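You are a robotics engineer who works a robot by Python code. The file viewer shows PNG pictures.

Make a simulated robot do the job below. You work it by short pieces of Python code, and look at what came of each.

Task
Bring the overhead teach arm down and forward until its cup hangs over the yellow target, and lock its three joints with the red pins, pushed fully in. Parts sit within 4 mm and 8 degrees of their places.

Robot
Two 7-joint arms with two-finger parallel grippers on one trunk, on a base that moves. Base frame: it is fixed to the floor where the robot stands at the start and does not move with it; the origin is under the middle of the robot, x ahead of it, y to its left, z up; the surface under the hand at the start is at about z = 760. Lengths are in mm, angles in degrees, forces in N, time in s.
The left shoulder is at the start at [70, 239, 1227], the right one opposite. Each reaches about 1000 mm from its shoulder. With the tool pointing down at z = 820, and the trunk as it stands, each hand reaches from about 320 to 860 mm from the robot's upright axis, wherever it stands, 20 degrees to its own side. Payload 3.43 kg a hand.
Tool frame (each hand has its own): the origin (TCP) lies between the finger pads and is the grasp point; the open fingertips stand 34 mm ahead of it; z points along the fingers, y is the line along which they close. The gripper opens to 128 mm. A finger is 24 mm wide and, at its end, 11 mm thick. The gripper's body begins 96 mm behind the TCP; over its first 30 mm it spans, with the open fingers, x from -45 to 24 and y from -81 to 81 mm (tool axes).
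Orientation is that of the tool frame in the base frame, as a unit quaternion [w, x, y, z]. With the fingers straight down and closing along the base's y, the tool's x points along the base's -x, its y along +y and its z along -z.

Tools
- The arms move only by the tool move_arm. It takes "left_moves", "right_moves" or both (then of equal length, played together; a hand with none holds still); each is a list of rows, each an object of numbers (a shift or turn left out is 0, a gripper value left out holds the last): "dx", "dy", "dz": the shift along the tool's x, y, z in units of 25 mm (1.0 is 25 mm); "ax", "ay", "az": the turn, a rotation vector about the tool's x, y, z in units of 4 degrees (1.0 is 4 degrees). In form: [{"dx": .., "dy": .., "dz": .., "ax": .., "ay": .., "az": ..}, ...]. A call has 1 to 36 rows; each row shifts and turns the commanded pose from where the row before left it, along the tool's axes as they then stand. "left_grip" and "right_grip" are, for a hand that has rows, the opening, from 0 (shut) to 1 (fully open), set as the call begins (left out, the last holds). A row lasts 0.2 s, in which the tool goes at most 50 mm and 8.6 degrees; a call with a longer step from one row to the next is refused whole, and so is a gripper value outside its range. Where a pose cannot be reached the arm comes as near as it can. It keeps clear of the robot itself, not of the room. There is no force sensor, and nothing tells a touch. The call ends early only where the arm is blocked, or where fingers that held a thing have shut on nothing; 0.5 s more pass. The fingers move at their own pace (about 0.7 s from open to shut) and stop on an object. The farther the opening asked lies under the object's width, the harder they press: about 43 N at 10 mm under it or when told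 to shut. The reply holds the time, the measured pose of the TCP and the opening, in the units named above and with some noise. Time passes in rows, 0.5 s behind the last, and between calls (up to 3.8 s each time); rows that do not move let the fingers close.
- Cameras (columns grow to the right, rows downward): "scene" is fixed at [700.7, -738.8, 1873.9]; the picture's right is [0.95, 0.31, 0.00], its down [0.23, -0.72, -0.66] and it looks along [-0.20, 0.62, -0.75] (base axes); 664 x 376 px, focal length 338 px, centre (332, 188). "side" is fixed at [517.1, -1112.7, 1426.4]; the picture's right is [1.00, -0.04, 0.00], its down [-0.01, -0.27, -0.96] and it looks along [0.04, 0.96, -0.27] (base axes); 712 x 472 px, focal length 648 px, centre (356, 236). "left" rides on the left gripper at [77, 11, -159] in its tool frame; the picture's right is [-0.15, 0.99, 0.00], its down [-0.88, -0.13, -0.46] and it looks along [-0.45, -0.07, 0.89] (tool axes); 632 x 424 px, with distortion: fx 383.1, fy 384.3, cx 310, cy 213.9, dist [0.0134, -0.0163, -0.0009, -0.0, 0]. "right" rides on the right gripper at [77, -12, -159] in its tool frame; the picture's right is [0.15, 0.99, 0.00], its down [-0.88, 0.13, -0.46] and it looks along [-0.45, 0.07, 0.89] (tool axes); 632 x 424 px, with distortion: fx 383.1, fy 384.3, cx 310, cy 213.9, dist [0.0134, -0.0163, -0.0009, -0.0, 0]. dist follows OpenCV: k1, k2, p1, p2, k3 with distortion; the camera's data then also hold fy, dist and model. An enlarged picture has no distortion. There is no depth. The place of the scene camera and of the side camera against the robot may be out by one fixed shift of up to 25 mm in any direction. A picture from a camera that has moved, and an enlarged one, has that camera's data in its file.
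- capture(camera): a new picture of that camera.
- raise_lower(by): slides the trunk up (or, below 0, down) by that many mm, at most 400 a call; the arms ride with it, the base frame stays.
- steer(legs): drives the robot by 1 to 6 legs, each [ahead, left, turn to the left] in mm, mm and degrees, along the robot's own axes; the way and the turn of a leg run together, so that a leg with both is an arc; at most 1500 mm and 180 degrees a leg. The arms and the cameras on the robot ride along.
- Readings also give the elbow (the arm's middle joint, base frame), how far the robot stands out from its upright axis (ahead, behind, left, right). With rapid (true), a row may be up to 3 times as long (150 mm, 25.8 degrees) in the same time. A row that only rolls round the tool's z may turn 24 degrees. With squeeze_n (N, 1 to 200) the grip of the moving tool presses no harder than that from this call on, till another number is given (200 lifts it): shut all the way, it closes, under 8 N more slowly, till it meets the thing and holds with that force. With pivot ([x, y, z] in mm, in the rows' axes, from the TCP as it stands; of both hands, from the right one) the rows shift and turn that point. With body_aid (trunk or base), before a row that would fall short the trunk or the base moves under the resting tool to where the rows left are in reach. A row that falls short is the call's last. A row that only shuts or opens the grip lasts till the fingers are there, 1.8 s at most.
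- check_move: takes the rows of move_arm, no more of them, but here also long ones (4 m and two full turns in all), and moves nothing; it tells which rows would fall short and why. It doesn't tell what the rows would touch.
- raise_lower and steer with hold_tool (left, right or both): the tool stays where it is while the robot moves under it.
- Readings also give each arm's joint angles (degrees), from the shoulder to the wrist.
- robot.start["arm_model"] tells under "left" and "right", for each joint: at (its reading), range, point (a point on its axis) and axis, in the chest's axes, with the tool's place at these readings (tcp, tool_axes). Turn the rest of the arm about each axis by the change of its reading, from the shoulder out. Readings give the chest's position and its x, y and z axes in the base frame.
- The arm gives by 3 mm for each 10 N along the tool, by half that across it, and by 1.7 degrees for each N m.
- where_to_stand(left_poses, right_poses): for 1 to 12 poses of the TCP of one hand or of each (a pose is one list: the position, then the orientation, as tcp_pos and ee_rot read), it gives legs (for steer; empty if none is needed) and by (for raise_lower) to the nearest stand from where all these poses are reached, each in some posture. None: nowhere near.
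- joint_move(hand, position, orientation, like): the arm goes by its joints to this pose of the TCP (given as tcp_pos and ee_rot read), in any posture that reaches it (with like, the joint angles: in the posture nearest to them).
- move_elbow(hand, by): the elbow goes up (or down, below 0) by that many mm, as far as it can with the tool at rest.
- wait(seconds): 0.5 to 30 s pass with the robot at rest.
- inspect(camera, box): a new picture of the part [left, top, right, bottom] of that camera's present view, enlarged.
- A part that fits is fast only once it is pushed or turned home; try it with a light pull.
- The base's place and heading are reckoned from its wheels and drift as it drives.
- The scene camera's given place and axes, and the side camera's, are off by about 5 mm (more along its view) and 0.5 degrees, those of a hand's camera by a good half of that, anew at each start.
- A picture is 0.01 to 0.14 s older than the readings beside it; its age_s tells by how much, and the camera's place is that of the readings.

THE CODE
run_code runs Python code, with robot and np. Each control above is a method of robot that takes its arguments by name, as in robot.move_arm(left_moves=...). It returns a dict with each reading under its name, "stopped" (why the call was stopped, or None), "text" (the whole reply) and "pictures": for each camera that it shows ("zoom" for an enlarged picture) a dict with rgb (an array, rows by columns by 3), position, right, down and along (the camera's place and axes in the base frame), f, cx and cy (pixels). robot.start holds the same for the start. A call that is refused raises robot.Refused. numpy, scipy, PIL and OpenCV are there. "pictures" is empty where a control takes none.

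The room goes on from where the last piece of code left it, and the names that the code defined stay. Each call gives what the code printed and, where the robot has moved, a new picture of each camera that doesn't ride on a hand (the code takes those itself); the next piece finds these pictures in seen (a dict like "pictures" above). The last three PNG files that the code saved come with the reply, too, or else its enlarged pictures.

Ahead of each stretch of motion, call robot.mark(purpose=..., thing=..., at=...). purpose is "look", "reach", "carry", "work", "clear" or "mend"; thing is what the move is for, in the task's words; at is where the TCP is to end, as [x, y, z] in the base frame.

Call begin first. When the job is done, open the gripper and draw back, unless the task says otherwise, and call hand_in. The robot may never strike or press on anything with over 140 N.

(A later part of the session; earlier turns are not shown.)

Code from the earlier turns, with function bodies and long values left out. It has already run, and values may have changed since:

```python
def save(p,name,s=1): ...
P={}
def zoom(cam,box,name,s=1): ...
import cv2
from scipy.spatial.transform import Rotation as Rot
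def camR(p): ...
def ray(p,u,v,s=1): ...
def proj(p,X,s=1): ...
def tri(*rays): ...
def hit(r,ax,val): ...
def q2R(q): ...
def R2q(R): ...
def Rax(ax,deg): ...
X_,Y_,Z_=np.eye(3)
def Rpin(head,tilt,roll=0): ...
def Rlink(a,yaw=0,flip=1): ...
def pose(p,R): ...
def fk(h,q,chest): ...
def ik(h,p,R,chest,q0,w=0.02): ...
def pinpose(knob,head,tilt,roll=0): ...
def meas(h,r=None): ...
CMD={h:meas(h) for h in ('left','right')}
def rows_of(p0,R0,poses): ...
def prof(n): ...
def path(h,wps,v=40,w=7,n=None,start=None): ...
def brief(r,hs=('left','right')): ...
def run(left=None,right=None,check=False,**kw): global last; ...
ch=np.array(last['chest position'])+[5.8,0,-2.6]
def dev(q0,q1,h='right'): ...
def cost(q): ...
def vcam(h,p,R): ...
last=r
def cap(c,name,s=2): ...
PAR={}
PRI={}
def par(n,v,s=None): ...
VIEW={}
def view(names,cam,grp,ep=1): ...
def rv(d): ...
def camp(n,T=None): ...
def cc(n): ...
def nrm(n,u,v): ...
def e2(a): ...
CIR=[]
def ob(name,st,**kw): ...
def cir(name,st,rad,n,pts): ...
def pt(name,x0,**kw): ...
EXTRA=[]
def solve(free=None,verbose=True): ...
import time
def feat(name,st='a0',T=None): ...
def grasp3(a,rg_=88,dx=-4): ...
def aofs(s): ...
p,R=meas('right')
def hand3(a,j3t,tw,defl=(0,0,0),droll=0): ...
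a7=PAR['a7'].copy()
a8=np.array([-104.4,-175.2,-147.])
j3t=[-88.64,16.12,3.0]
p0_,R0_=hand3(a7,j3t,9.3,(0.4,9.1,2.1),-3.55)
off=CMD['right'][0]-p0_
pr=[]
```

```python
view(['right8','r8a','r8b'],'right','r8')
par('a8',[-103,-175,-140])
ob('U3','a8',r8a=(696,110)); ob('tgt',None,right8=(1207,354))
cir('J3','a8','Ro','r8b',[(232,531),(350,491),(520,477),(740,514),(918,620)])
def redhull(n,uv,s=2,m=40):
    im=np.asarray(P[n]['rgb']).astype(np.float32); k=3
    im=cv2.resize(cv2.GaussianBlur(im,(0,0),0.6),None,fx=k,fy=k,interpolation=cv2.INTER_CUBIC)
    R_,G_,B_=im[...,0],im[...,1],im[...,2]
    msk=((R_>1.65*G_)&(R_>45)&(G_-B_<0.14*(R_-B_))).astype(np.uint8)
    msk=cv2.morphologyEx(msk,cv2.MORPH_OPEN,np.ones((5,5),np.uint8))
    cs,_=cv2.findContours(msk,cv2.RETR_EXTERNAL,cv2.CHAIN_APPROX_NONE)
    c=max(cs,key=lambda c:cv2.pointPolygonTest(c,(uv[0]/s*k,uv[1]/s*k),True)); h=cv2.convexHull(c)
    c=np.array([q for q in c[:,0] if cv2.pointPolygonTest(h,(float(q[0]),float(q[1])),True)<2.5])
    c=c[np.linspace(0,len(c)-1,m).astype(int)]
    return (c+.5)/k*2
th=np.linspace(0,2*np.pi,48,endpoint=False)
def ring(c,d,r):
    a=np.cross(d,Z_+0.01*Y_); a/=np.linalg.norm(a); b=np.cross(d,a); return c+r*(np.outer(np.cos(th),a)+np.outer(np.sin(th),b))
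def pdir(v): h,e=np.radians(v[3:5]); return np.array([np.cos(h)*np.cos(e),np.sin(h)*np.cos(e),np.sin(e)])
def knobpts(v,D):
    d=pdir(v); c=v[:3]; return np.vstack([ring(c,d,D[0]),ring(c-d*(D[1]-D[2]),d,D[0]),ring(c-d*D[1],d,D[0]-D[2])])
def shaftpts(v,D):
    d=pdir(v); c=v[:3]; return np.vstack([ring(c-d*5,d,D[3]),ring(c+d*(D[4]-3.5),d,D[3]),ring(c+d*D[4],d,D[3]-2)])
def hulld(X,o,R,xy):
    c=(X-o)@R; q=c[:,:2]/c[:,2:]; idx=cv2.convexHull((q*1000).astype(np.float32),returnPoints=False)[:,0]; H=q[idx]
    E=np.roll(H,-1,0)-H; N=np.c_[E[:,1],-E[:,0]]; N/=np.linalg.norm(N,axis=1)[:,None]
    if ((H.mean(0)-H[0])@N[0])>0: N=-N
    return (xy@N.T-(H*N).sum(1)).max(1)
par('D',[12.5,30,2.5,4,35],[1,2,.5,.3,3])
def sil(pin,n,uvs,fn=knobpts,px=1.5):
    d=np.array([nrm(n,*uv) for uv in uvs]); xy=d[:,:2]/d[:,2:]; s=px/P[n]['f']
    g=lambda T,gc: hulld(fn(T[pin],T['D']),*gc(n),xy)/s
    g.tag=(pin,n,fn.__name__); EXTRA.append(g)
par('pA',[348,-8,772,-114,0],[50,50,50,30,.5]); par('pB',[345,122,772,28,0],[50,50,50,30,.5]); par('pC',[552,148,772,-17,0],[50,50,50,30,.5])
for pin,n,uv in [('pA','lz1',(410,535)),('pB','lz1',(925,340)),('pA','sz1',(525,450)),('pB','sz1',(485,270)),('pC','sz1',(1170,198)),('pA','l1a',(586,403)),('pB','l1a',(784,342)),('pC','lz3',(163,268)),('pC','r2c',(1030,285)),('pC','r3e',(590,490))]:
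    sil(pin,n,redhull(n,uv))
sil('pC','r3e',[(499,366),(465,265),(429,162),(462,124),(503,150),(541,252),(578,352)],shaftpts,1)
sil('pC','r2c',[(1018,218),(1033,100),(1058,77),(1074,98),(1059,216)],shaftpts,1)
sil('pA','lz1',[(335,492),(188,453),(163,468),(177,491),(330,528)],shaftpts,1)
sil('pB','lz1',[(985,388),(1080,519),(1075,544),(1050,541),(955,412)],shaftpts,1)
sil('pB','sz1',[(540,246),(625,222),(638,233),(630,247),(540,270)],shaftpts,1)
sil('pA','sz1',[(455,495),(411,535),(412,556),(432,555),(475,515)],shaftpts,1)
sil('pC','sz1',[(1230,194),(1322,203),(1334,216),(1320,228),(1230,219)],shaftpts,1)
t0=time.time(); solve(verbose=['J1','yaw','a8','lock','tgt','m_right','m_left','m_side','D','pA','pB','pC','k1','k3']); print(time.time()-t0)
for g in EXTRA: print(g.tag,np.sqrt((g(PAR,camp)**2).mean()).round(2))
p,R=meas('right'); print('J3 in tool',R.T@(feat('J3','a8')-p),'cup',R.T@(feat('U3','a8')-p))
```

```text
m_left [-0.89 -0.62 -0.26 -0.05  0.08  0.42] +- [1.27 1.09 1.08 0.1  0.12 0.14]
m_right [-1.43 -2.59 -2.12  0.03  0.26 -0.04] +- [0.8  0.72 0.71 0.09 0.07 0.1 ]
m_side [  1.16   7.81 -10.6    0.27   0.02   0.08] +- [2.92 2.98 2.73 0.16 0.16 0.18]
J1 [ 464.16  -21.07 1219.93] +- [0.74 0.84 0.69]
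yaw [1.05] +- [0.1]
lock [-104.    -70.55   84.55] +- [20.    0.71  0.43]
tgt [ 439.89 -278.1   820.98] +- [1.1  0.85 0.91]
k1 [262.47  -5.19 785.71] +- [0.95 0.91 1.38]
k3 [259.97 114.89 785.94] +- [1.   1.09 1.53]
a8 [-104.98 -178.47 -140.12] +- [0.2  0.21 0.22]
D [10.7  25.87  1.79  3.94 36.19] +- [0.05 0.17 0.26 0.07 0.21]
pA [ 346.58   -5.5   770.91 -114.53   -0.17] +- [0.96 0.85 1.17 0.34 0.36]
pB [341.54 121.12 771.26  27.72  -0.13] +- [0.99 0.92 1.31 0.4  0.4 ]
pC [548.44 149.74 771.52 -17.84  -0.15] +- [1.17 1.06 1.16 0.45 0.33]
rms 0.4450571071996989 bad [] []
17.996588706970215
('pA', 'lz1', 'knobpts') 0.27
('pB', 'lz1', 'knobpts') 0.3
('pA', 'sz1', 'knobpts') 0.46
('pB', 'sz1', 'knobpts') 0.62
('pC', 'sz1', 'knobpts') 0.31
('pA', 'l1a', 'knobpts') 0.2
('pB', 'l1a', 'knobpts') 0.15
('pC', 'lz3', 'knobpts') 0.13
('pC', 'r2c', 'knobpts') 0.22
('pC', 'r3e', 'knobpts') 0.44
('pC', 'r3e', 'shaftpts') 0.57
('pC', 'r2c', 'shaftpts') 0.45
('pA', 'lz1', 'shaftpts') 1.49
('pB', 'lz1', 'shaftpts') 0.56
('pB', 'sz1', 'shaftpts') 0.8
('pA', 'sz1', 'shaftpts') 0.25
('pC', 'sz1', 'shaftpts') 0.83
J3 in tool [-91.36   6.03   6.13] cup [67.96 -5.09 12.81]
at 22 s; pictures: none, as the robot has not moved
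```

```python
TH=25
def pingrasp(v,th=TH,back=16.0,clear=2.0,zt=760):
    R=Rpin(v[3],th); d=pdir(np.r_[v[:4],0]); c=np.array([v[0],v[1],zt+11])-d*back
    tipin=(11-clear-12*np.sin(np.radians(th)))/np.cos(np.radians(th))
    return c-R[:,2]*(34-tipin),R
PAR['aF']=np.array([-105,-175.3,-90.4]); PRI['aF']=(PAR['aF'].copy(),np.ones(3)*.1)
def inspose(k,out=0,st='aF'):
    H=feat('H%d'%k,st); y=PAR['yaw'][0]
    p,R=pingrasp(np.r_[H,y,0],zt=H[2]-11); return p-out*pdir(np.r_[H,y,0]),R
gC,RC=pingrasp(PAR['pC']); gB,RB=pingrasp(PAR['pB']); gA,RA=pingrasp(PAR['pA'])
print(gC,gB,gA,[inspose(k)[0] for k in (1,2,3)])
run(left=[(gC-RC[:,2]*70,RC),(gC,RC),(gC-RC[:,2]*100,RC),inspose(1,60),inspose(1),inspose(1,60),(gB,RB),inspose(2,60),inspose(2),inspose(2,60),(gA,RA),inspose(3,60),inspose(3)],check=True)
q=np.array(last['left_joint angles'])
for p,R in [(gC,RC),inspose(1),(gB,RB),inspose(2),(gA,RA),inspose(3,60),inspose(3)]:
    q,e=ik('left',p,R,ch,q); pts=fk('left',q,ch)[2]; print(q.round(0),round(e,1),pts[3].round(0),pts[5].round(0))
```

```text
[521.27 158.48 797.89] [316.28 107.84 797.89] [358.43  20.47 797.89] [array([ 435.12,    6.34, 1239.29]), array([ 417.18,  -50.35, 1039.27]), array([ 402.43, -281.03, 1046.78])]
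13 rows: every row is in reach
[  79.   26. -106.   52.   89.  -43.   13.] 0.0 [ 135.  304. 1139.] [ 426.  189. 1012.]
[ 119.   19. -104.   75.   97.  -79.   56.] 0.0 [ 111.  256. 1419.] [ 335.    5. 1453.]
[  82.   31. -114.  102.   51.  -72.  112.] 0.0 [ 120.  345. 1162.] [ 228.   62. 1012.]
[ 98.  17. -99.  86.  75. -76.  73.] 0.0 [ 158.  245. 1281.] [ 317.  -52. 1253.]
[ 68.  24. -82.  62.  98. -75. -82.] 0.0 [ 122.  291. 1080.] [ 400.  111. 1012.]
[  78.  -13.  -67.   72.   45. -104.   72.] 0.0 [ 150.   24. 1157.] [ 243. -284. 1261.]
[ 81. -15. -67.  56.  45. -96.  63.] 0.0 [ 147.    6. 1178.] [ 303. -283. 1261.]
at 22 s; pictures: scene, side
```

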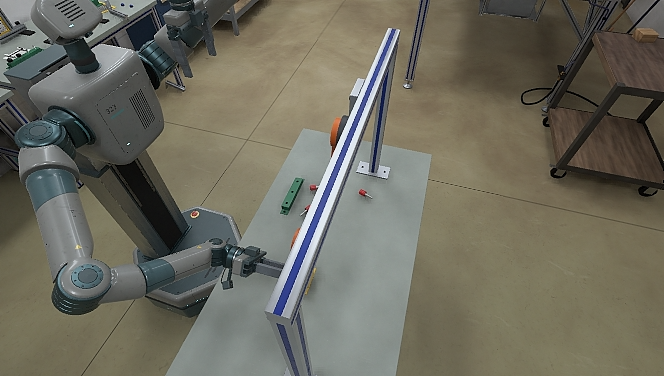

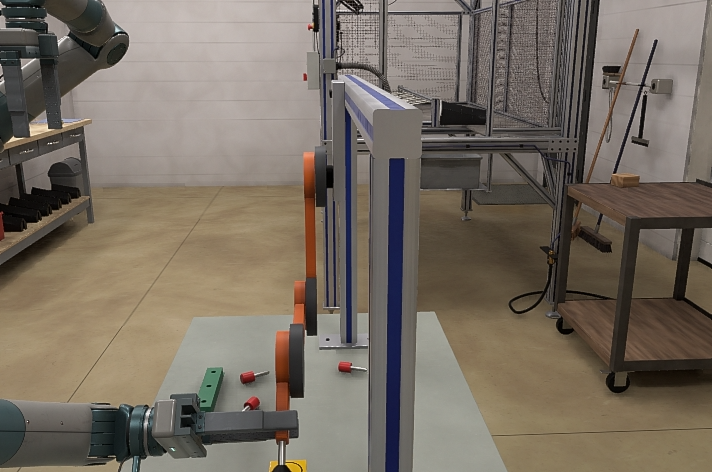

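```python
robot.mark(purpose='reach',thing='first red pin',at=[float(x) for x in gC])
pl=path('left',[(gC-RC[:,2]*45,RC)],v=44,w=7)
run(left=pl,left_grip=0.38); brief(last,['right'])
cap('left','left2')
def zat(cam,X,half,name):
    p=robot.capture(camera=cam)['pictures'][cam]; u,v=proj(p,X); H,W=p['rgb'].shape[:2]; hh=half*H/W
    u=np.clip(u,half,W-half); v=np.clip(v,hh,H-hh)
    return zoom(cam,[int(u-half),int(v-hh),int(u+half),int(v+hh)],name,2)
zat('left',PAR['pC'][:3],75,'l2a'); zat('side',PAR['pC'][:3]+[-30,0,30],60,'sz5');
```

```text
t 26.8 stopped None chest [-328.1, -89.5, 1224.8]
  left [503.1 164.2 842.3] err [-0.07 -0.11  3.63] [-0.11 -0.35  0.04] gap 49.1 q [75.8, 31.1, -89.6, 62.8, 74.2, -53.9, 18.0] elb [104.1, 340.8, 1131.4]
t 26.8 stopped None chest [-328.1, -89.5, 1224.8]
  right [ 429.6 -352.5  944. ] err [ 0.81 10.1   3.23] [-1.34 -0.49  0.48] gap 33.2 q [74.8, 44.2, -114.7, 102.6, -35.1, -69.2, 77.5] elb [49.4, -607.6, 1125.2]
at 27 s; pictures: scene, side, left2.png, l2a.png, sz5.png
```

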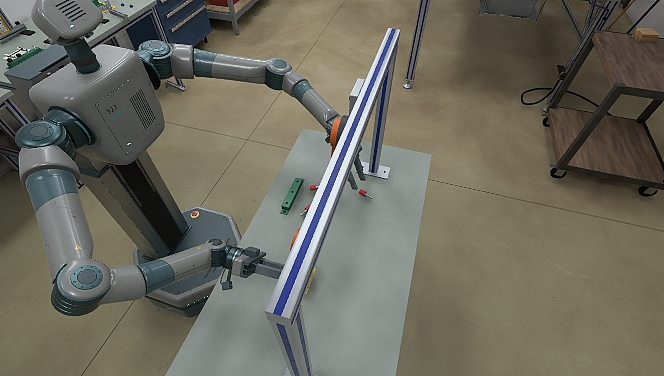

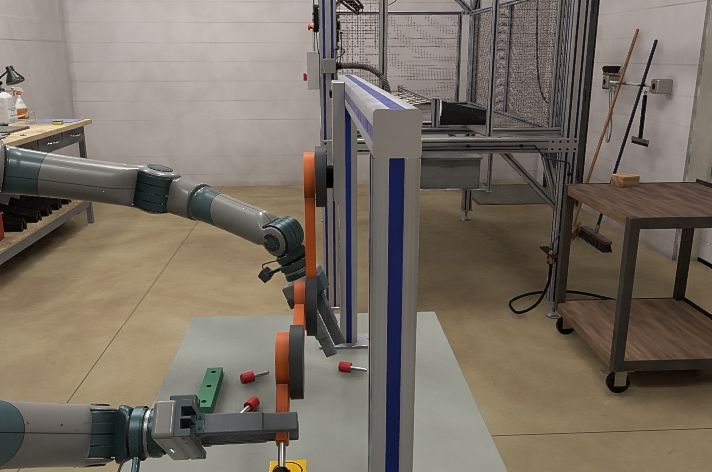

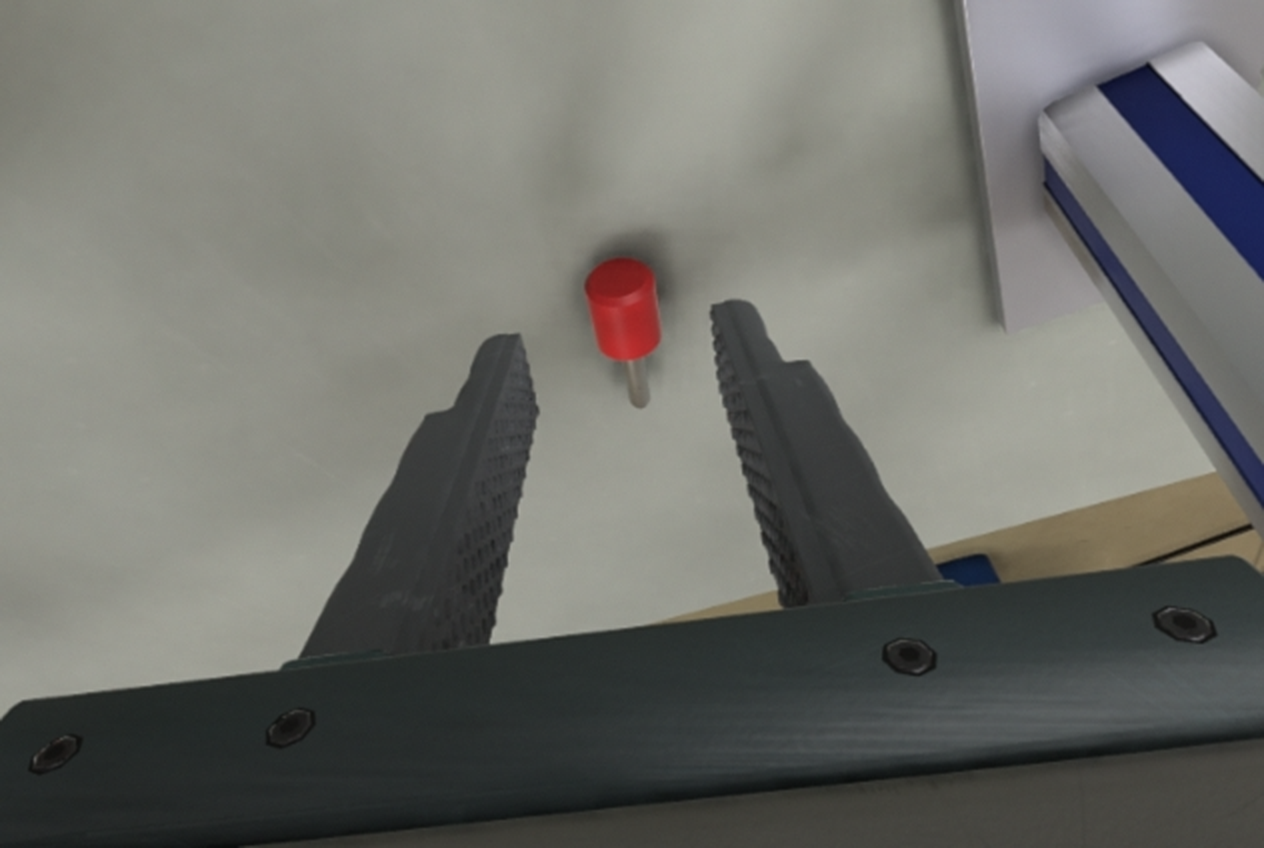

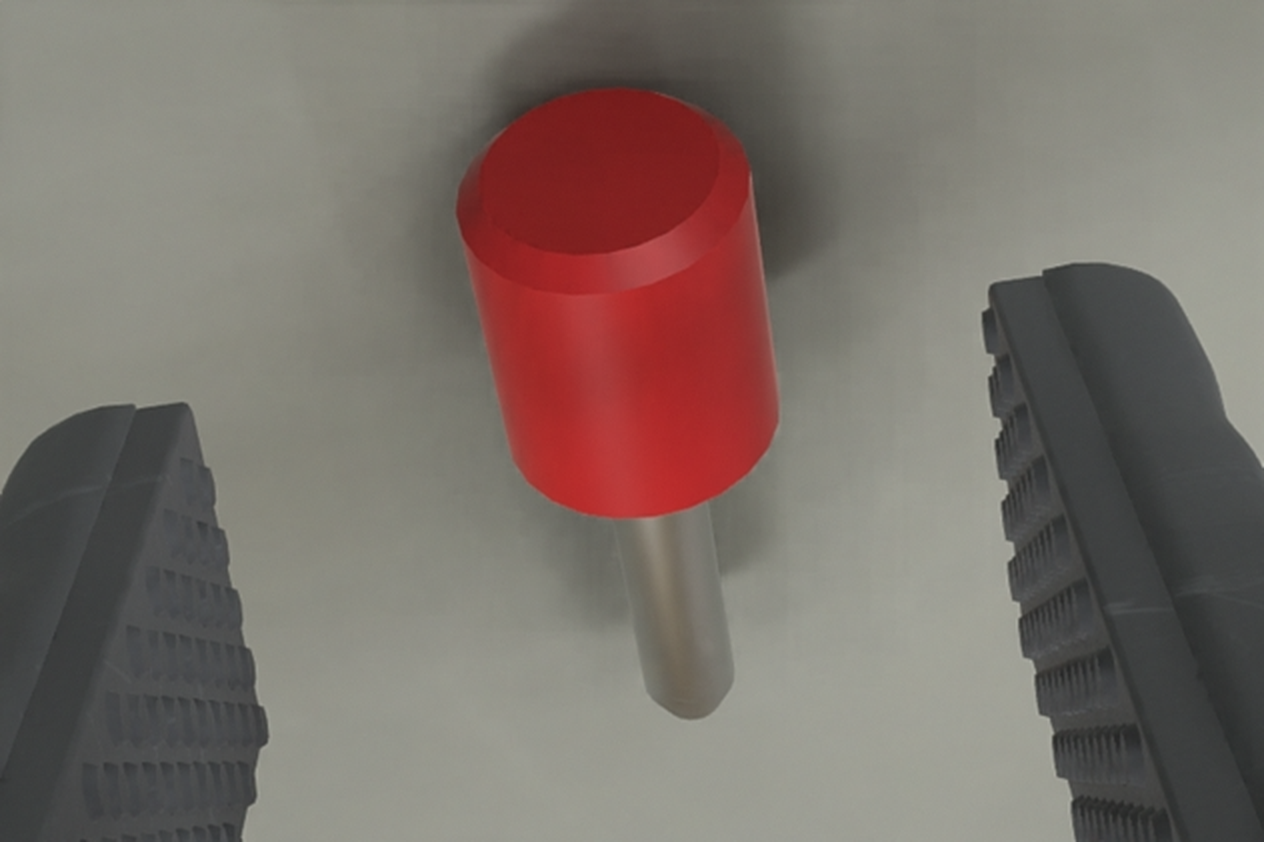

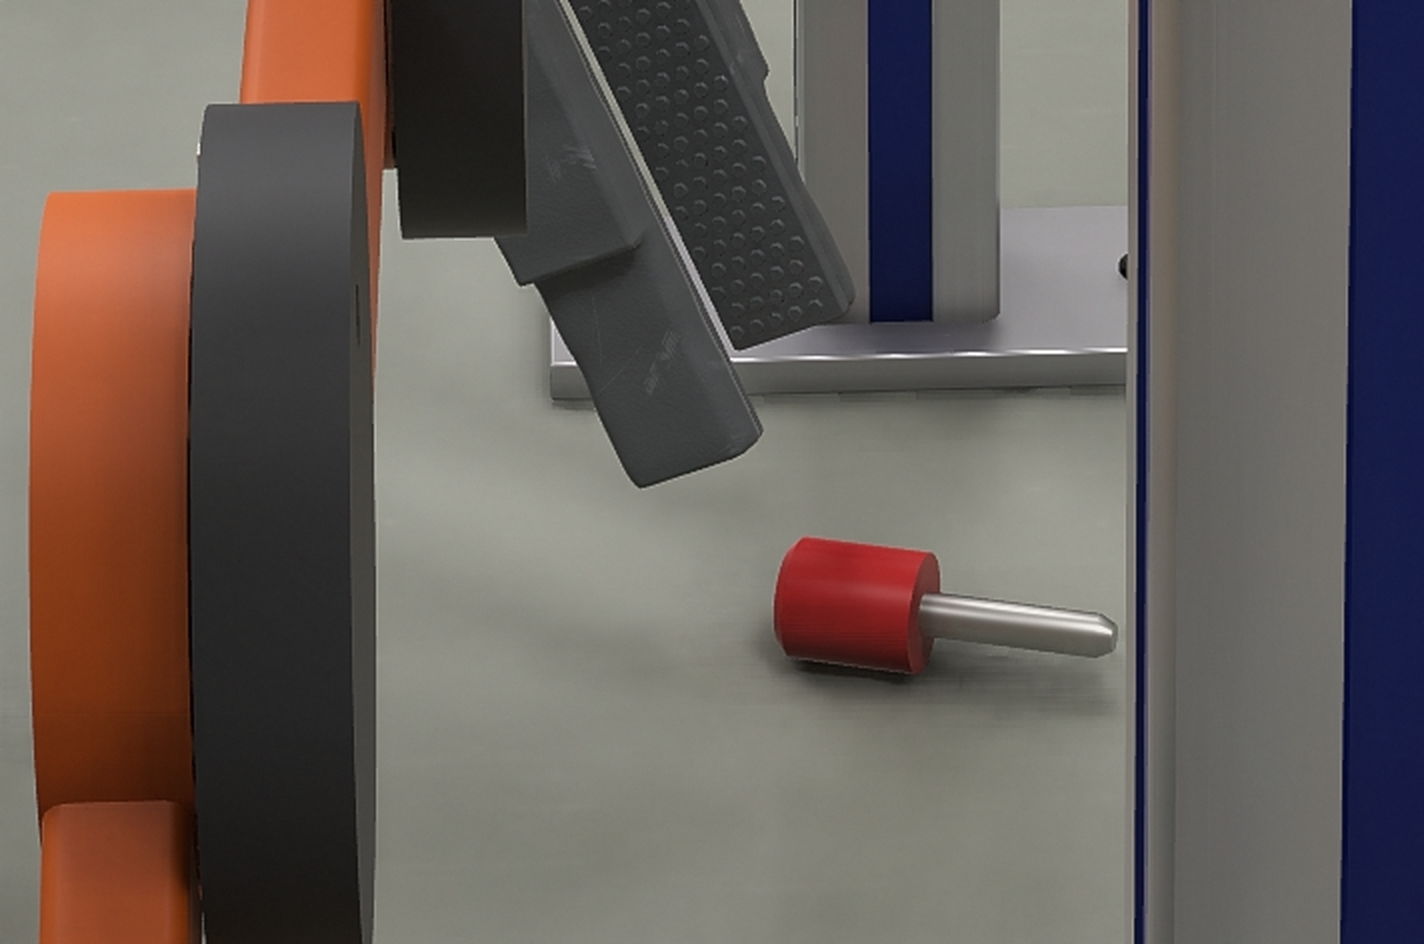

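```python
print(last['pictures'].keys())
pp=[robot.capture(camera='left') for i in range(6)]
print(pp[0]['text'],pp[0]['taken'])
print(np.array([q['pictures']['left']['position'] for q in pp]), P['left2']['position'],P['l2a']['position'])
print(np.array([q['pictures']['left']['along'] for q in pp])*100)
p,R=meas('left'); c=P['left2']; print(R.T@(c['position']-p)); print((R.T@camR(c))*100)
p,R=meas('left',robot.start); c=P['left0']; print(R.T@(c['position']-p)); print((R.T@camR(c))*100)
p,R=meas('right',robot.start); c=P['right0']; print(R.T@(c['position']-p)); print((R.T@camR(c))*100)
```

```text
dict_keys([])
taken 
[[375.7 216.  952.6]
 [375.7 216.  952.6]
 [375.7 216.  952.6]
 [375.7 216.  952.6]
 [375.7 216.  952.6]
 [375.7 216.  952.6]] [375.7 216.  952.6] [375.7 216.  952.6]
[[ 73.06 -30.17 -61.26]
 [ 73.06 -30.17 -61.26]
 [ 73.06 -30.17 -61.26]
 [ 73.06 -30.17 -61.26]
 [ 73.06 -30.17 -61.26]
 [ 73.06 -30.17 -61.26]]
[  76.65   10.36 -158.42]
[[-14.56 -88.14 -44.93]
 [ 98.93 -13.08  -6.39]
 [ -0.25 -45.38  89.11]]
[  78.08   11.58 -159.38]
[[-14.65 -88.15 -44.88]
 [ 98.92 -12.97  -6.81]
 [  0.18 -45.4   89.1 ]]
[  78.19  -11.66 -157.74]
[[ 14.62 -87.93 -45.32]
 [ 98.92  12.98   6.74]
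 [ -0.04 -45.81  88.89]]
at 27 s; pictures: none, as the robot has not moved
```

```python
def nominal(sg):
    t=np.radians(27.08); M=np.array([[0,1,0],[-np.cos(t),0,-np.sin(t)],[-np.sin(t),0,np.cos(t)]]).T; Q=Rax(Z_,sg*8.45)
    return Q@np.array([78.2,0,-158.7]),Q@M
NOM={'left':nominal(1),'right':nominal(-1)}; print(NOM)
def toolcam(h,T=None):
    T=T or PAR; o,R=NOM[h]; m=T['m_'+h]; return o+R@m[:3],R@rv(m[3:])
def toolof(n,T=None,gc=None):
    h=VIEW[n][0]; o,R=gc(n) if gc else camp(n,T); a,B=toolcam(h,T); Rt=R@B.T; return o-Rt@a,Rt
par('fc',[11.3,25.0,33.7],[.6,.6,.5])
d1,d2=nrm('l2a',187,403),nrm('l2a',992,283)
def gfin(T,gc):
    o,R=toolcam('left',T); out=[]
    for d,sg in ((d1,-1),(d2,1)):
        c=(T['fc']*[1,sg,1]-o)@R; out+=list((c[:2]/c[2]-d[:2]/d[2])/1e-3)
    return np.array(out)
gfin.tag='fin'; EXTRA.append(gfin)
view(['left2','l2a'],'left','l2'); view(['sz5'],'side','s',0)
for k in PRI:
    if k.startswith('g_'): PRI[k]=(np.zeros(6),np.array([.5]*3+[.13]*3))
sil('pC','l2a',redhull('l2a',(620,350)),px=2); sil('pC','l2a',[(618,525),(632,610),(645,685),(692,719),(735,675),(722,585),(709,508)],shaftpts,1.5); sil('pC','sz5',redhull('sz5',(850,600)))
solve(verbose=['J1','yaw','m_right','m_left','m_side','D','pA','pB','pC','fc','g_l2'])
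print(toolof('l2a')[0],CMD['left'][0])
```

```text
{'left': (array([  77.35,   11.49, -158.7 ]), array([[-0.15, -0.88, -0.45],
       [ 0.99, -0.13, -0.07],
       [ 0.  , -0.46,  0.89]])), 'right': (array([  77.35,  -11.49, -158.7 ]), array([[ 0.15, -0.88, -0.45],
       [ 0.99,  0.13,  0.07],
       [ 0.  , -0.46,  0.89]]))}
m_left [-0.82  0.43  0.88  0.01  0.05  0.42] +- [0.42 0.65 0.98 0.1  0.11 0.13]
m_right [-1.31 -2.2  -2.08  0.02  0.24 -0.01] +- [0.7  0.76 0.71 0.1  0.08 0.1 ]
m_side [ 1.88  9.94 -9.35  0.37  0.01  0.14] +- [3.03 2.85 2.5  0.18 0.18 0.19]
J1 [ 463.82  -20.69 1220.  ] +- [0.71 0.78 0.67]
yaw [1.12] +- [0.1]
D [10.69 25.77  1.66  3.93 36.15] +- [0.04 0.15 0.23 0.06 0.18]
pA [ 345.99   -5.04  771.62 -114.46   -0.19] +- [0.82 0.64 0.96 0.34 0.36]
pB [340.83 121.37 772.22  27.77  -0.15] +- [0.85 0.64 1.07 0.39 0.39]
pC [547.42 150.08 772.31 -17.79  -0.16] +- [0.89 0.66 0.93 0.22 0.22]
fc [11.53 25.46 33.71] +- [0.51 0.19 0.49]
g_l2 [-0.16 -0.09  0.3   0.03 -0.05 -0.01] +- [0.48 0.46 0.51 0.11 0.12 0.13]
rms 0.4368165505902112 bad [] []
[503.52 163.11 841.82] [503.17 164.31 838.67]
at 27 s; pictures: none, as the robot has not moved
```

```python
gC,RC=pingrasp(PAR['pC'],zt=760.7)
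run(left=path('left',[(gC,RC)],v=16))
zat('left',PAR['pC'][:3],75,'l3a'); zat('side',PAR['pC'][:3]+[-20,0,10],60,'sz6'); print(toolof('l2a')[0])
```

```text
t 28.1 stopped None chest [-327.9, -89.7, 1224.8]
  left [520.1 159.5 801.6] err [-0.15  0.7   3.01] [-0.01 -0.26  0.12] gap 49.1 q [72.6, 26.3, -88.3, 53.1, 75.4, -50.9, 12.3] elb [117.3, 307.3, 1108.2]
[503.52 163.11 841.82]
at 28 s; pictures: scene, side, l3a.png, sz6.png
```

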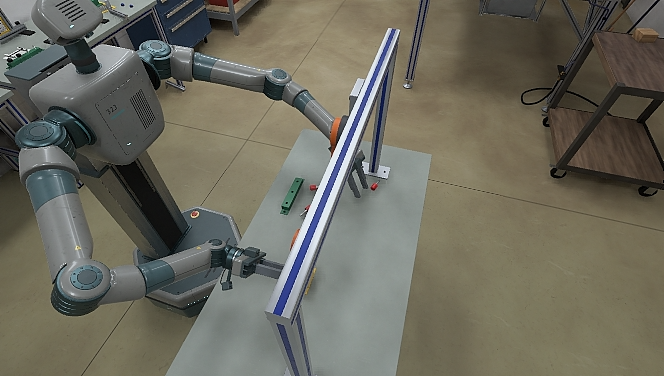

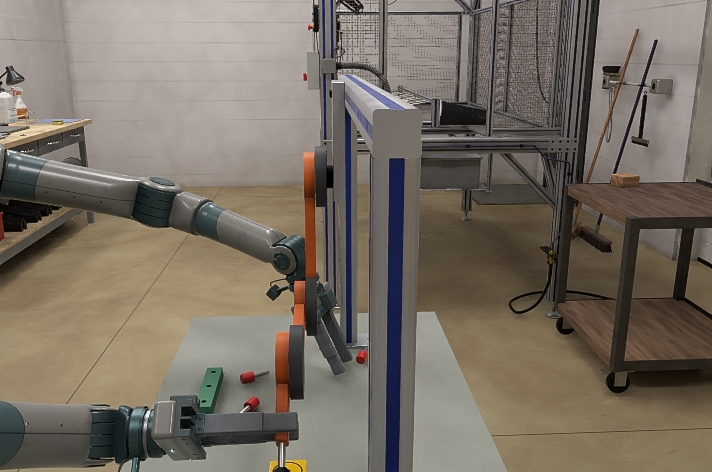

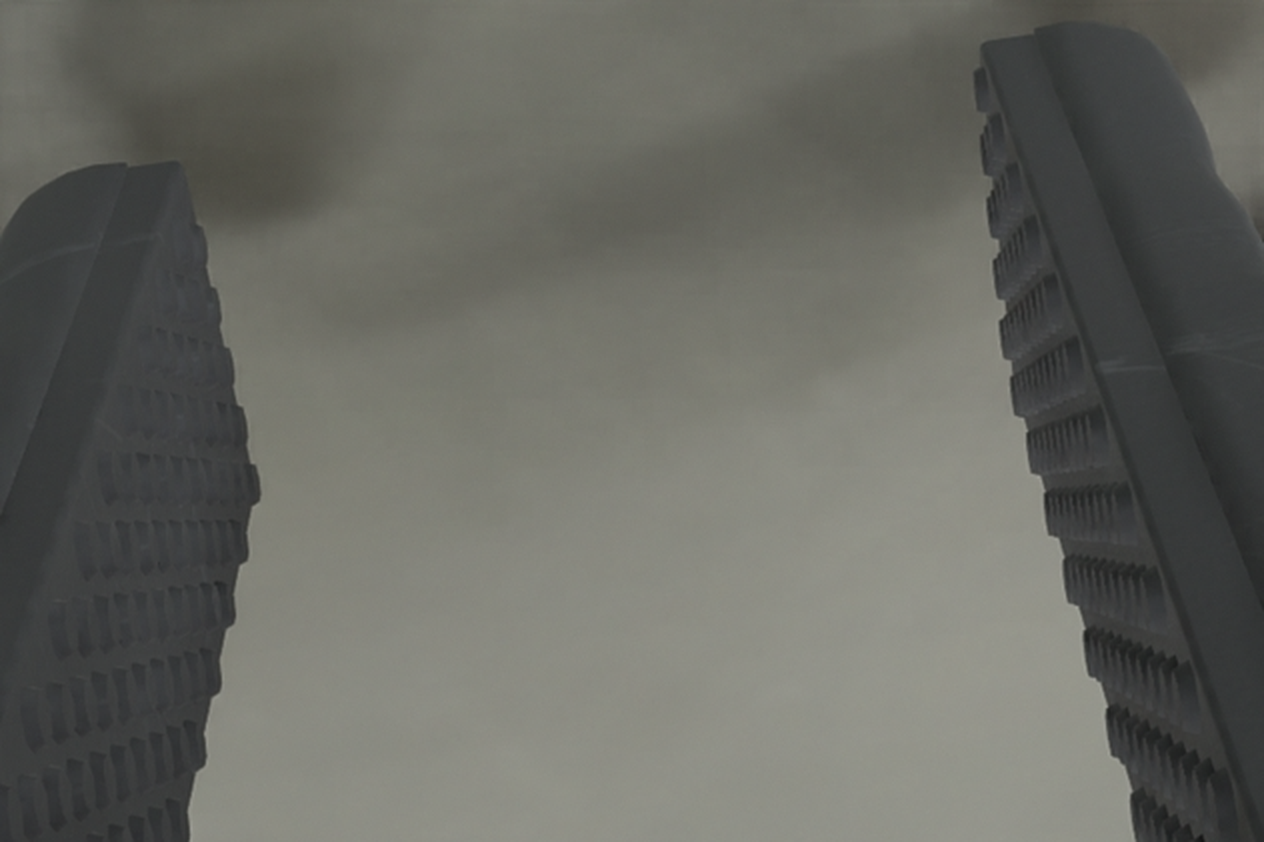

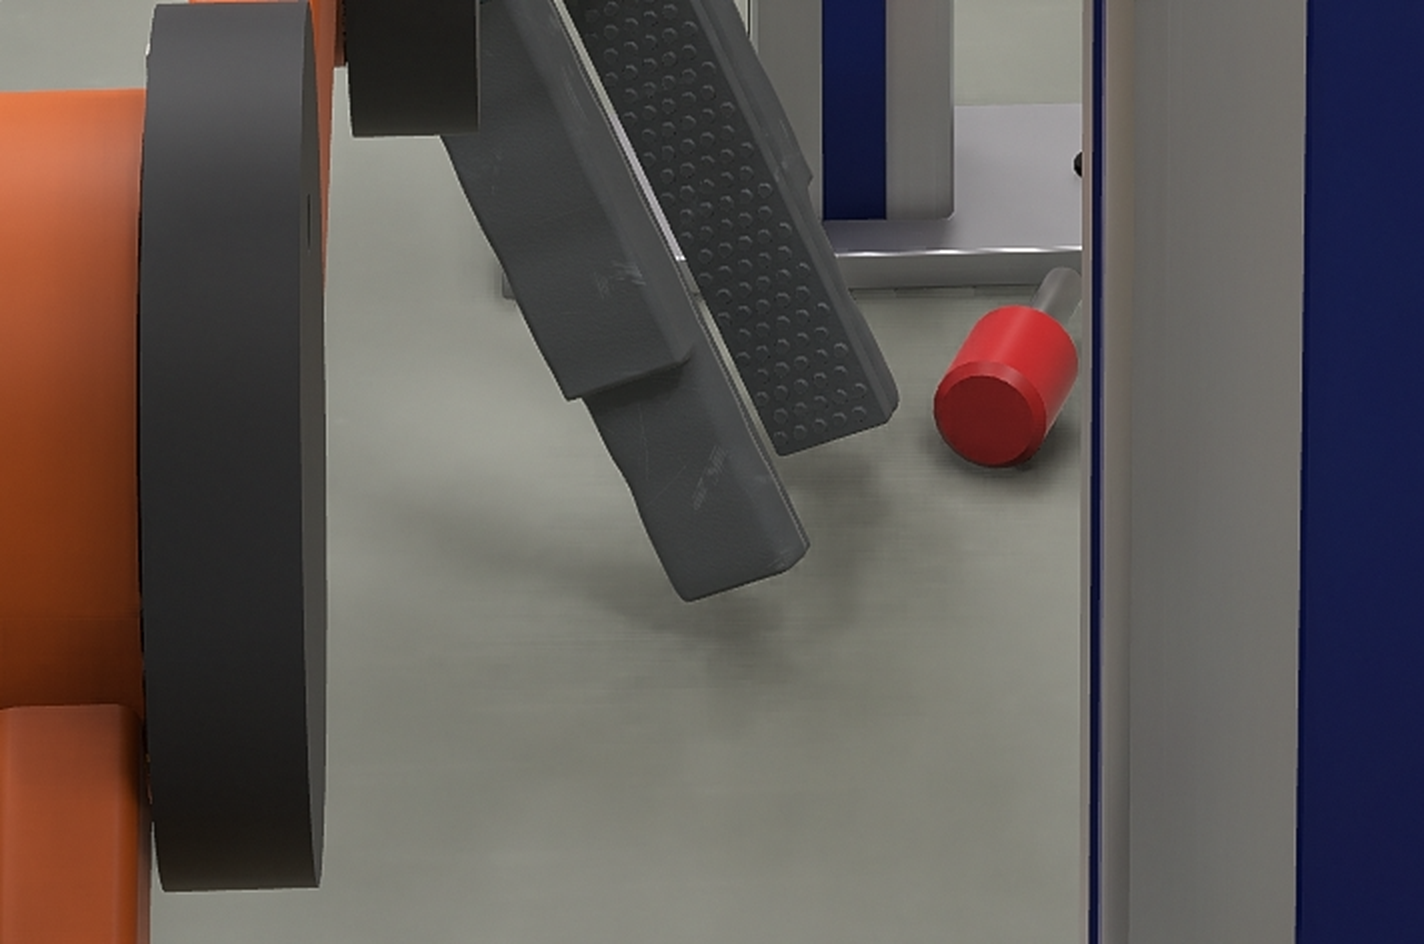

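```python
cap('left','left3'); zat('scene',[570,190,771],56,'cz2'); zoom('left',[340,150,560,300],'l3b',2); brief(last)
```

```text
t 28.1 stopped None chest [-327.9, -89.7, 1224.8]
  left [520.1 159.5 801.6] err [-0.15  0.7   3.01] [-0.01 -0.26  0.12] gap 49.1 q [72.6, 26.3, -88.3, 53.1, 75.4, -50.9, 12.3] elb [117.3, 307.3, 1108.2]
  right [ 429.6 -352.8  943.9] err [0.81 9.8  3.13] [-1.23 -0.47  0.74] gap 33.2 q [74.8, 44.3, -114.8, 102.6, -35.2, -69.2, 77.5] elb [50.1, -610.3, 1125.1]
at 28 s; pictures: left3.png, cz2.png, l3b.png
```

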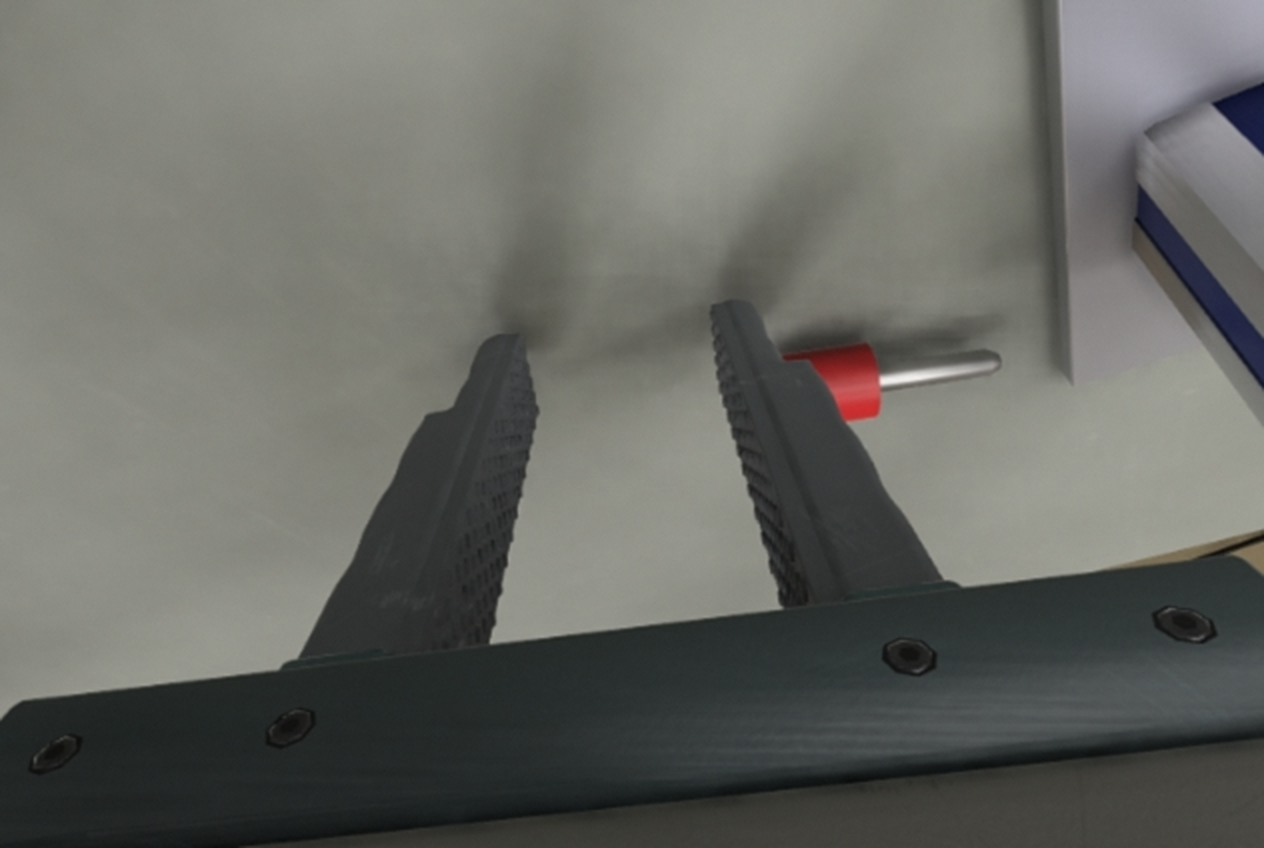

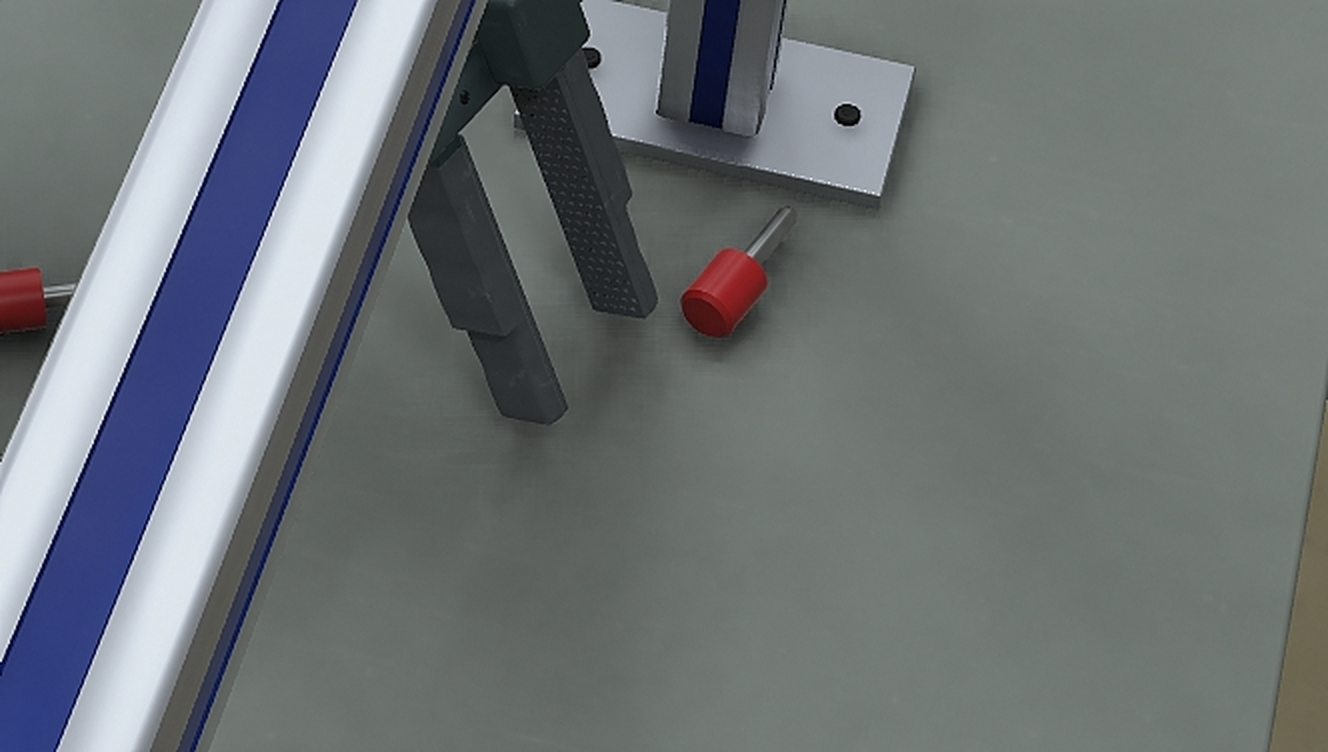

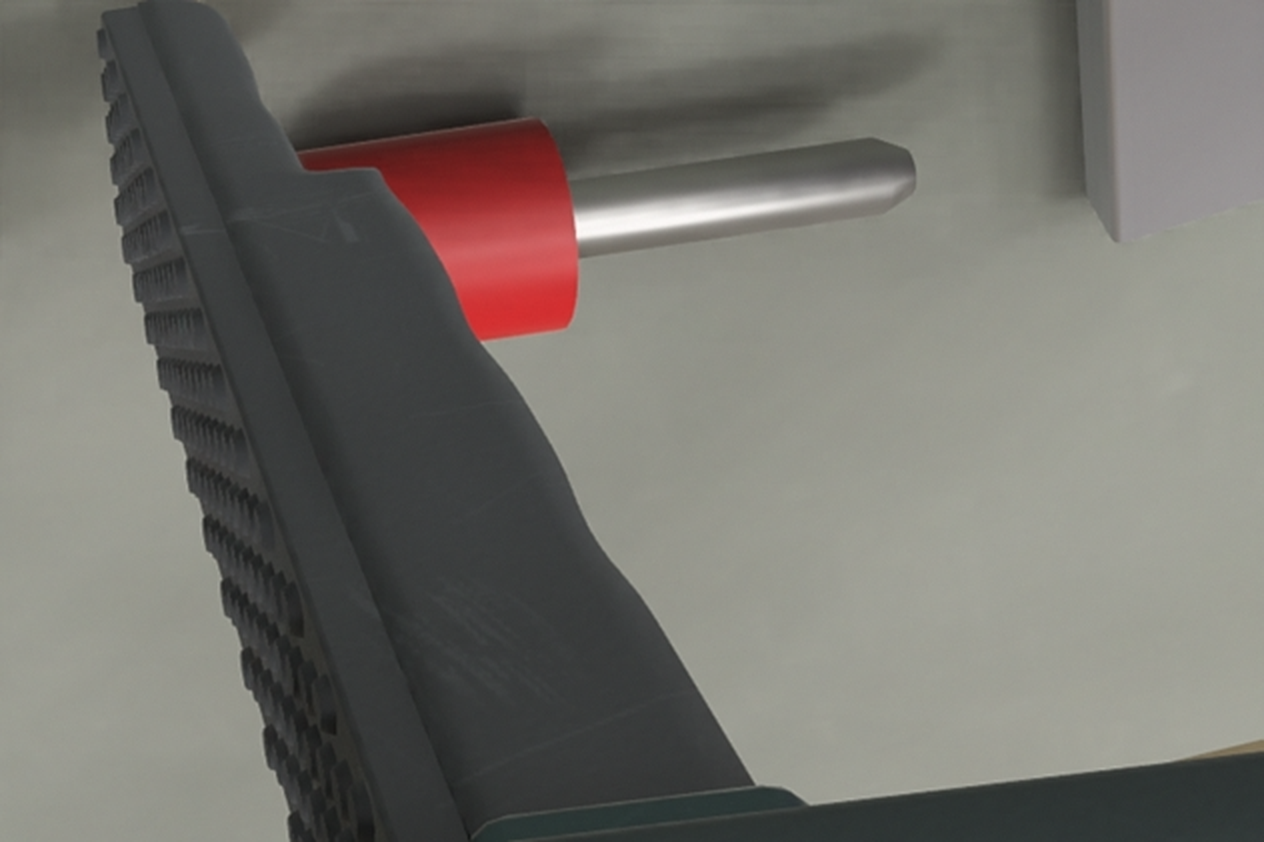

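```python
view(['left3','l3a','l3b'],'left','l3'); view(['sz6'],'side','s',0); view(['cz2'],'scene','c',0)
par('pD',[575,215,772,72,0],[50,50,1,30,.5])
ob('b2',None,cz2=(847,114))
sil('pD','sz6',redhull('sz6',(1000,390))); sil('pD','cz2',redhull('cz2',(720,295)))
sil('pD','l3b',[(310,148),(420,134),(535,118),(565,170),(578,250),(570,324),(490,338)],knobpts)
sil('pD','l3b',[(575,180),(720,158),(870,137),(915,172),(880,213),(730,236),(585,257)],shaftpts)
solve(free=['pD','g_l3','m_scene'])
gD,RD=pingrasp(PAR['pD'],zt=760.7); print(gD)
run(left=[(gC+[0,0,50],RC),(gD+[0,0,50],RD),(gD,RD)],check=True)
for dx,dz in [(0,-200),(60,-150),(100,0),(120,0),(80,-100)]:
    print(dx,dz); q=np.array(last['left_joint angles']); c2=ch+[dx,0,dz]
    for p,R in [(gD,RD),inspose(2,60),(gA,RA),inspose(3,50),inspose(3)]:
        q,e=ik('left',p,R,c2,q); pts=fk('left',q,c2)[2]; print('  ',q.round(0),round(e,1),pts[3].round(0),pts[5].round(0))
```

```text
pD [576.88 212.2  772.3   72.76   0.04] +- [0.16 0.55 0.29 0.45 0.34]
g_l3 [ 0.18  0.33 -0.08 -0.07  0.06  0.02] +- [0.37 0.37 0.39 0.09 0.09 0.1 ]
m_scene [-1.82 11.69 13.44 -0.57  0.03 -0.21] +- [8.43 9.63 3.86 0.39 0.34 0.16]
rms 0.42703929369804466 bad [] []
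[568.42 184.95 798.59]
3 rows: left hand would fall short: row 2, 3 (row 2: the arm is stretched; short by 15.0 mm and 24.0 degrees; no clear posture reaches the last pose from here; it does with the base 100.0 mm ahead and 0.0 to the left and the trunk moved by -150.0; with body_aid the robot looks for a place from which the rows are in reach)
0 -200
   [ 89.   0. -91.  10.  66. -83.  84.] 23.2 [ 172.  117. 1017.] [ 510.   92. 1012.]
   [107.  18. -79.  89.  82. -98.  70.] 0.0 [ 141.  248. 1153.] [ 257.  -53. 1253.]
   [ 77.  26. -68.  73.  98. -94. -69.] 0.0 [134. 311. 950.] [ 400.  111. 1012.]
   [ 103.  -15.  -68.   56.   66. -104.   67.] 0.0 [ 135.    6. 1131.] [ 253. -283. 1261.]
   [105. -19. -69.  39.  65. -98.  56.] 0.0 [ 120.  -24. 1140.] [ 303. -282. 1261.]
60 -150
   [ 86.  14. -92.  41.  65. -90. 102.] 0.0 [ 227.  216. 1043.] [ 539.   90. 1012.]
   [104.  21. -80. 104.  81. -99.  82.] 0.0 [ 201.  272. 1179.] [ 257.  -53. 1253.]
   [ 72.  33. -70.  88.  96. -87. -62.] 0.0 [166. 352. 968.] [ 400.  111. 1012.]
   [  94.  -13.  -64.   75.   60. -113.   78.] 0.0 [ 212.   20. 1118.] [ 253. -283. 1261.]
   [  95.  -14.  -65.   64.   58. -107.   70.] 0.0 [ 209.   14. 1128.] [ 303. -282. 1261.]
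100 0
   [ 73.  16. -92.  47.  58. -82. 110.] 0.0 [ 247.  234. 1105.] [ 539.   90. 1012.]
   [ 92.  23. -88. 117.  68. -94.  94.] 0.0 [ 251.  285. 1241.] [ 257.  -53. 1253.]
   [ 62.  34. -79.  89.  90. -73. -66.] 0.0 [ 177.  361. 1057.] [ 400.  111. 1012.]
   [  74.  -12.  -67.   89.   45. -115.   83.] 0.0 [ 244.   27. 1126.] [ 253. -283. 1261.]
   [  76.  -12.  -66.   80.   44. -109.   77.] 0.0 [ 248.   29. 1140.] [ 303. -282. 1261.]
120 0
   [ 72.  19. -90.  55.  56. -85. 114.] 0.0 [ 260.  259. 1100.] [ 539.   90. 1012.]
   [ 91.  23. -86. 121.  68. -97.  97.] 0.0 [ 271.  284. 1233.] [ 257.  -53. 1253.]
   [ 61.  36. -79.  93.  89. -72. -63.] 0.0 [ 189.  372. 1055.] [ 400.  111. 1012.]
   [  76.  -12.  -69.   92.   49. -115.   88.] 0.0 [ 267.   30. 1135.] [ 253. -283. 1261.]
   [  77.  -11.  -69.   84.   48. -110.   82.] 0.0 [ 271.   35. 1148.] [ 303. -282. 1261.]
80 -100
   [ 81.  17. -92.  48.  62. -89. 107.] 0.0 [ 239.  238. 1063.] [ 539.   90. 1012.]
   [100.  22. -81. 111.  78. -98.  88.] 0.0 [ 226.  279. 1199.] [ 257.  -53. 1253.]
   [ 68.  34. -73.  91.  94. -82. -62.] 0.0 [173. 362. 996.] [ 400.  111. 1012.]
   [  87.  -13.  -64.   82.   55. -115.   82.] 0.0 [ 235.   22. 1117.] [ 253. -283. 1261.]
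   [  88.  -13.  -64.   73.   54. -109.   74.] 0.0 [ 235.   21. 1128.] [ 303. -282. 1261.]
at 28 s; pictures: scene, side
```

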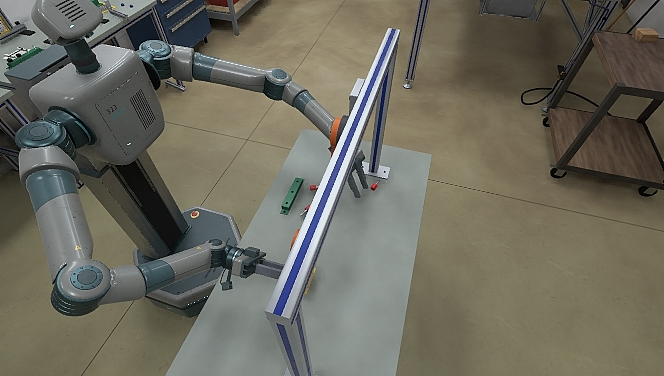

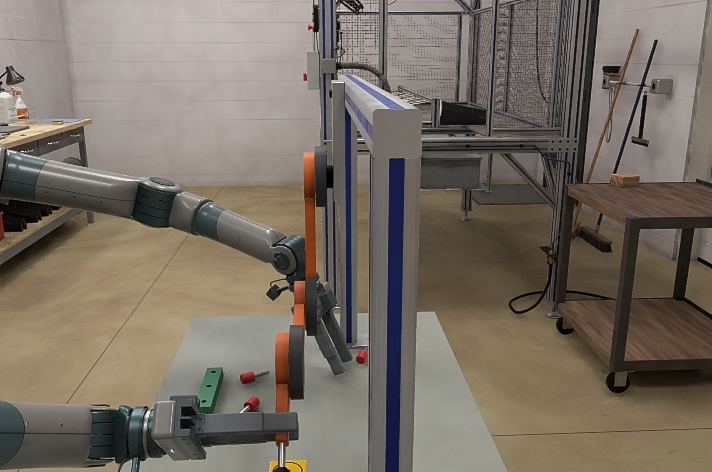

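```python
gB,RB=pingrasp(PAR['pB'],zt=760.7)
robot.mark(purpose='reach',thing='red pin for the shoulder joint',at=[float(x) for x in gB])
pl=path('left',[(gC-RC[:,2]*55+[-10,0,0],Rpin(-15,TH)),((gB+gC)/2+[-40,-5,78],Rpin(14,TH)),(gB-RB[:,2]*40,RB)],v=38,w=7)
run(left=pl,left_grip=0.46)
cap('left','left4'); zat('left',PAR['pB'][:3],75,'l4a');
```

```text
t 31.4 stopped None chest [-328.4, -90.0, 1224.9]
  left [299.6  98.1 838.7] err [-1.02 -2.1   3.86] [-0.1  -0.35 -0.21] gap 59.0 q [72.5, 34.6, -93.6, 107.8, 47.1, -87.6, 105.0] elb [90.6, 365.1, 1111.7]
at 31 s; pictures: scene, side, left4.png, l4a.png
```

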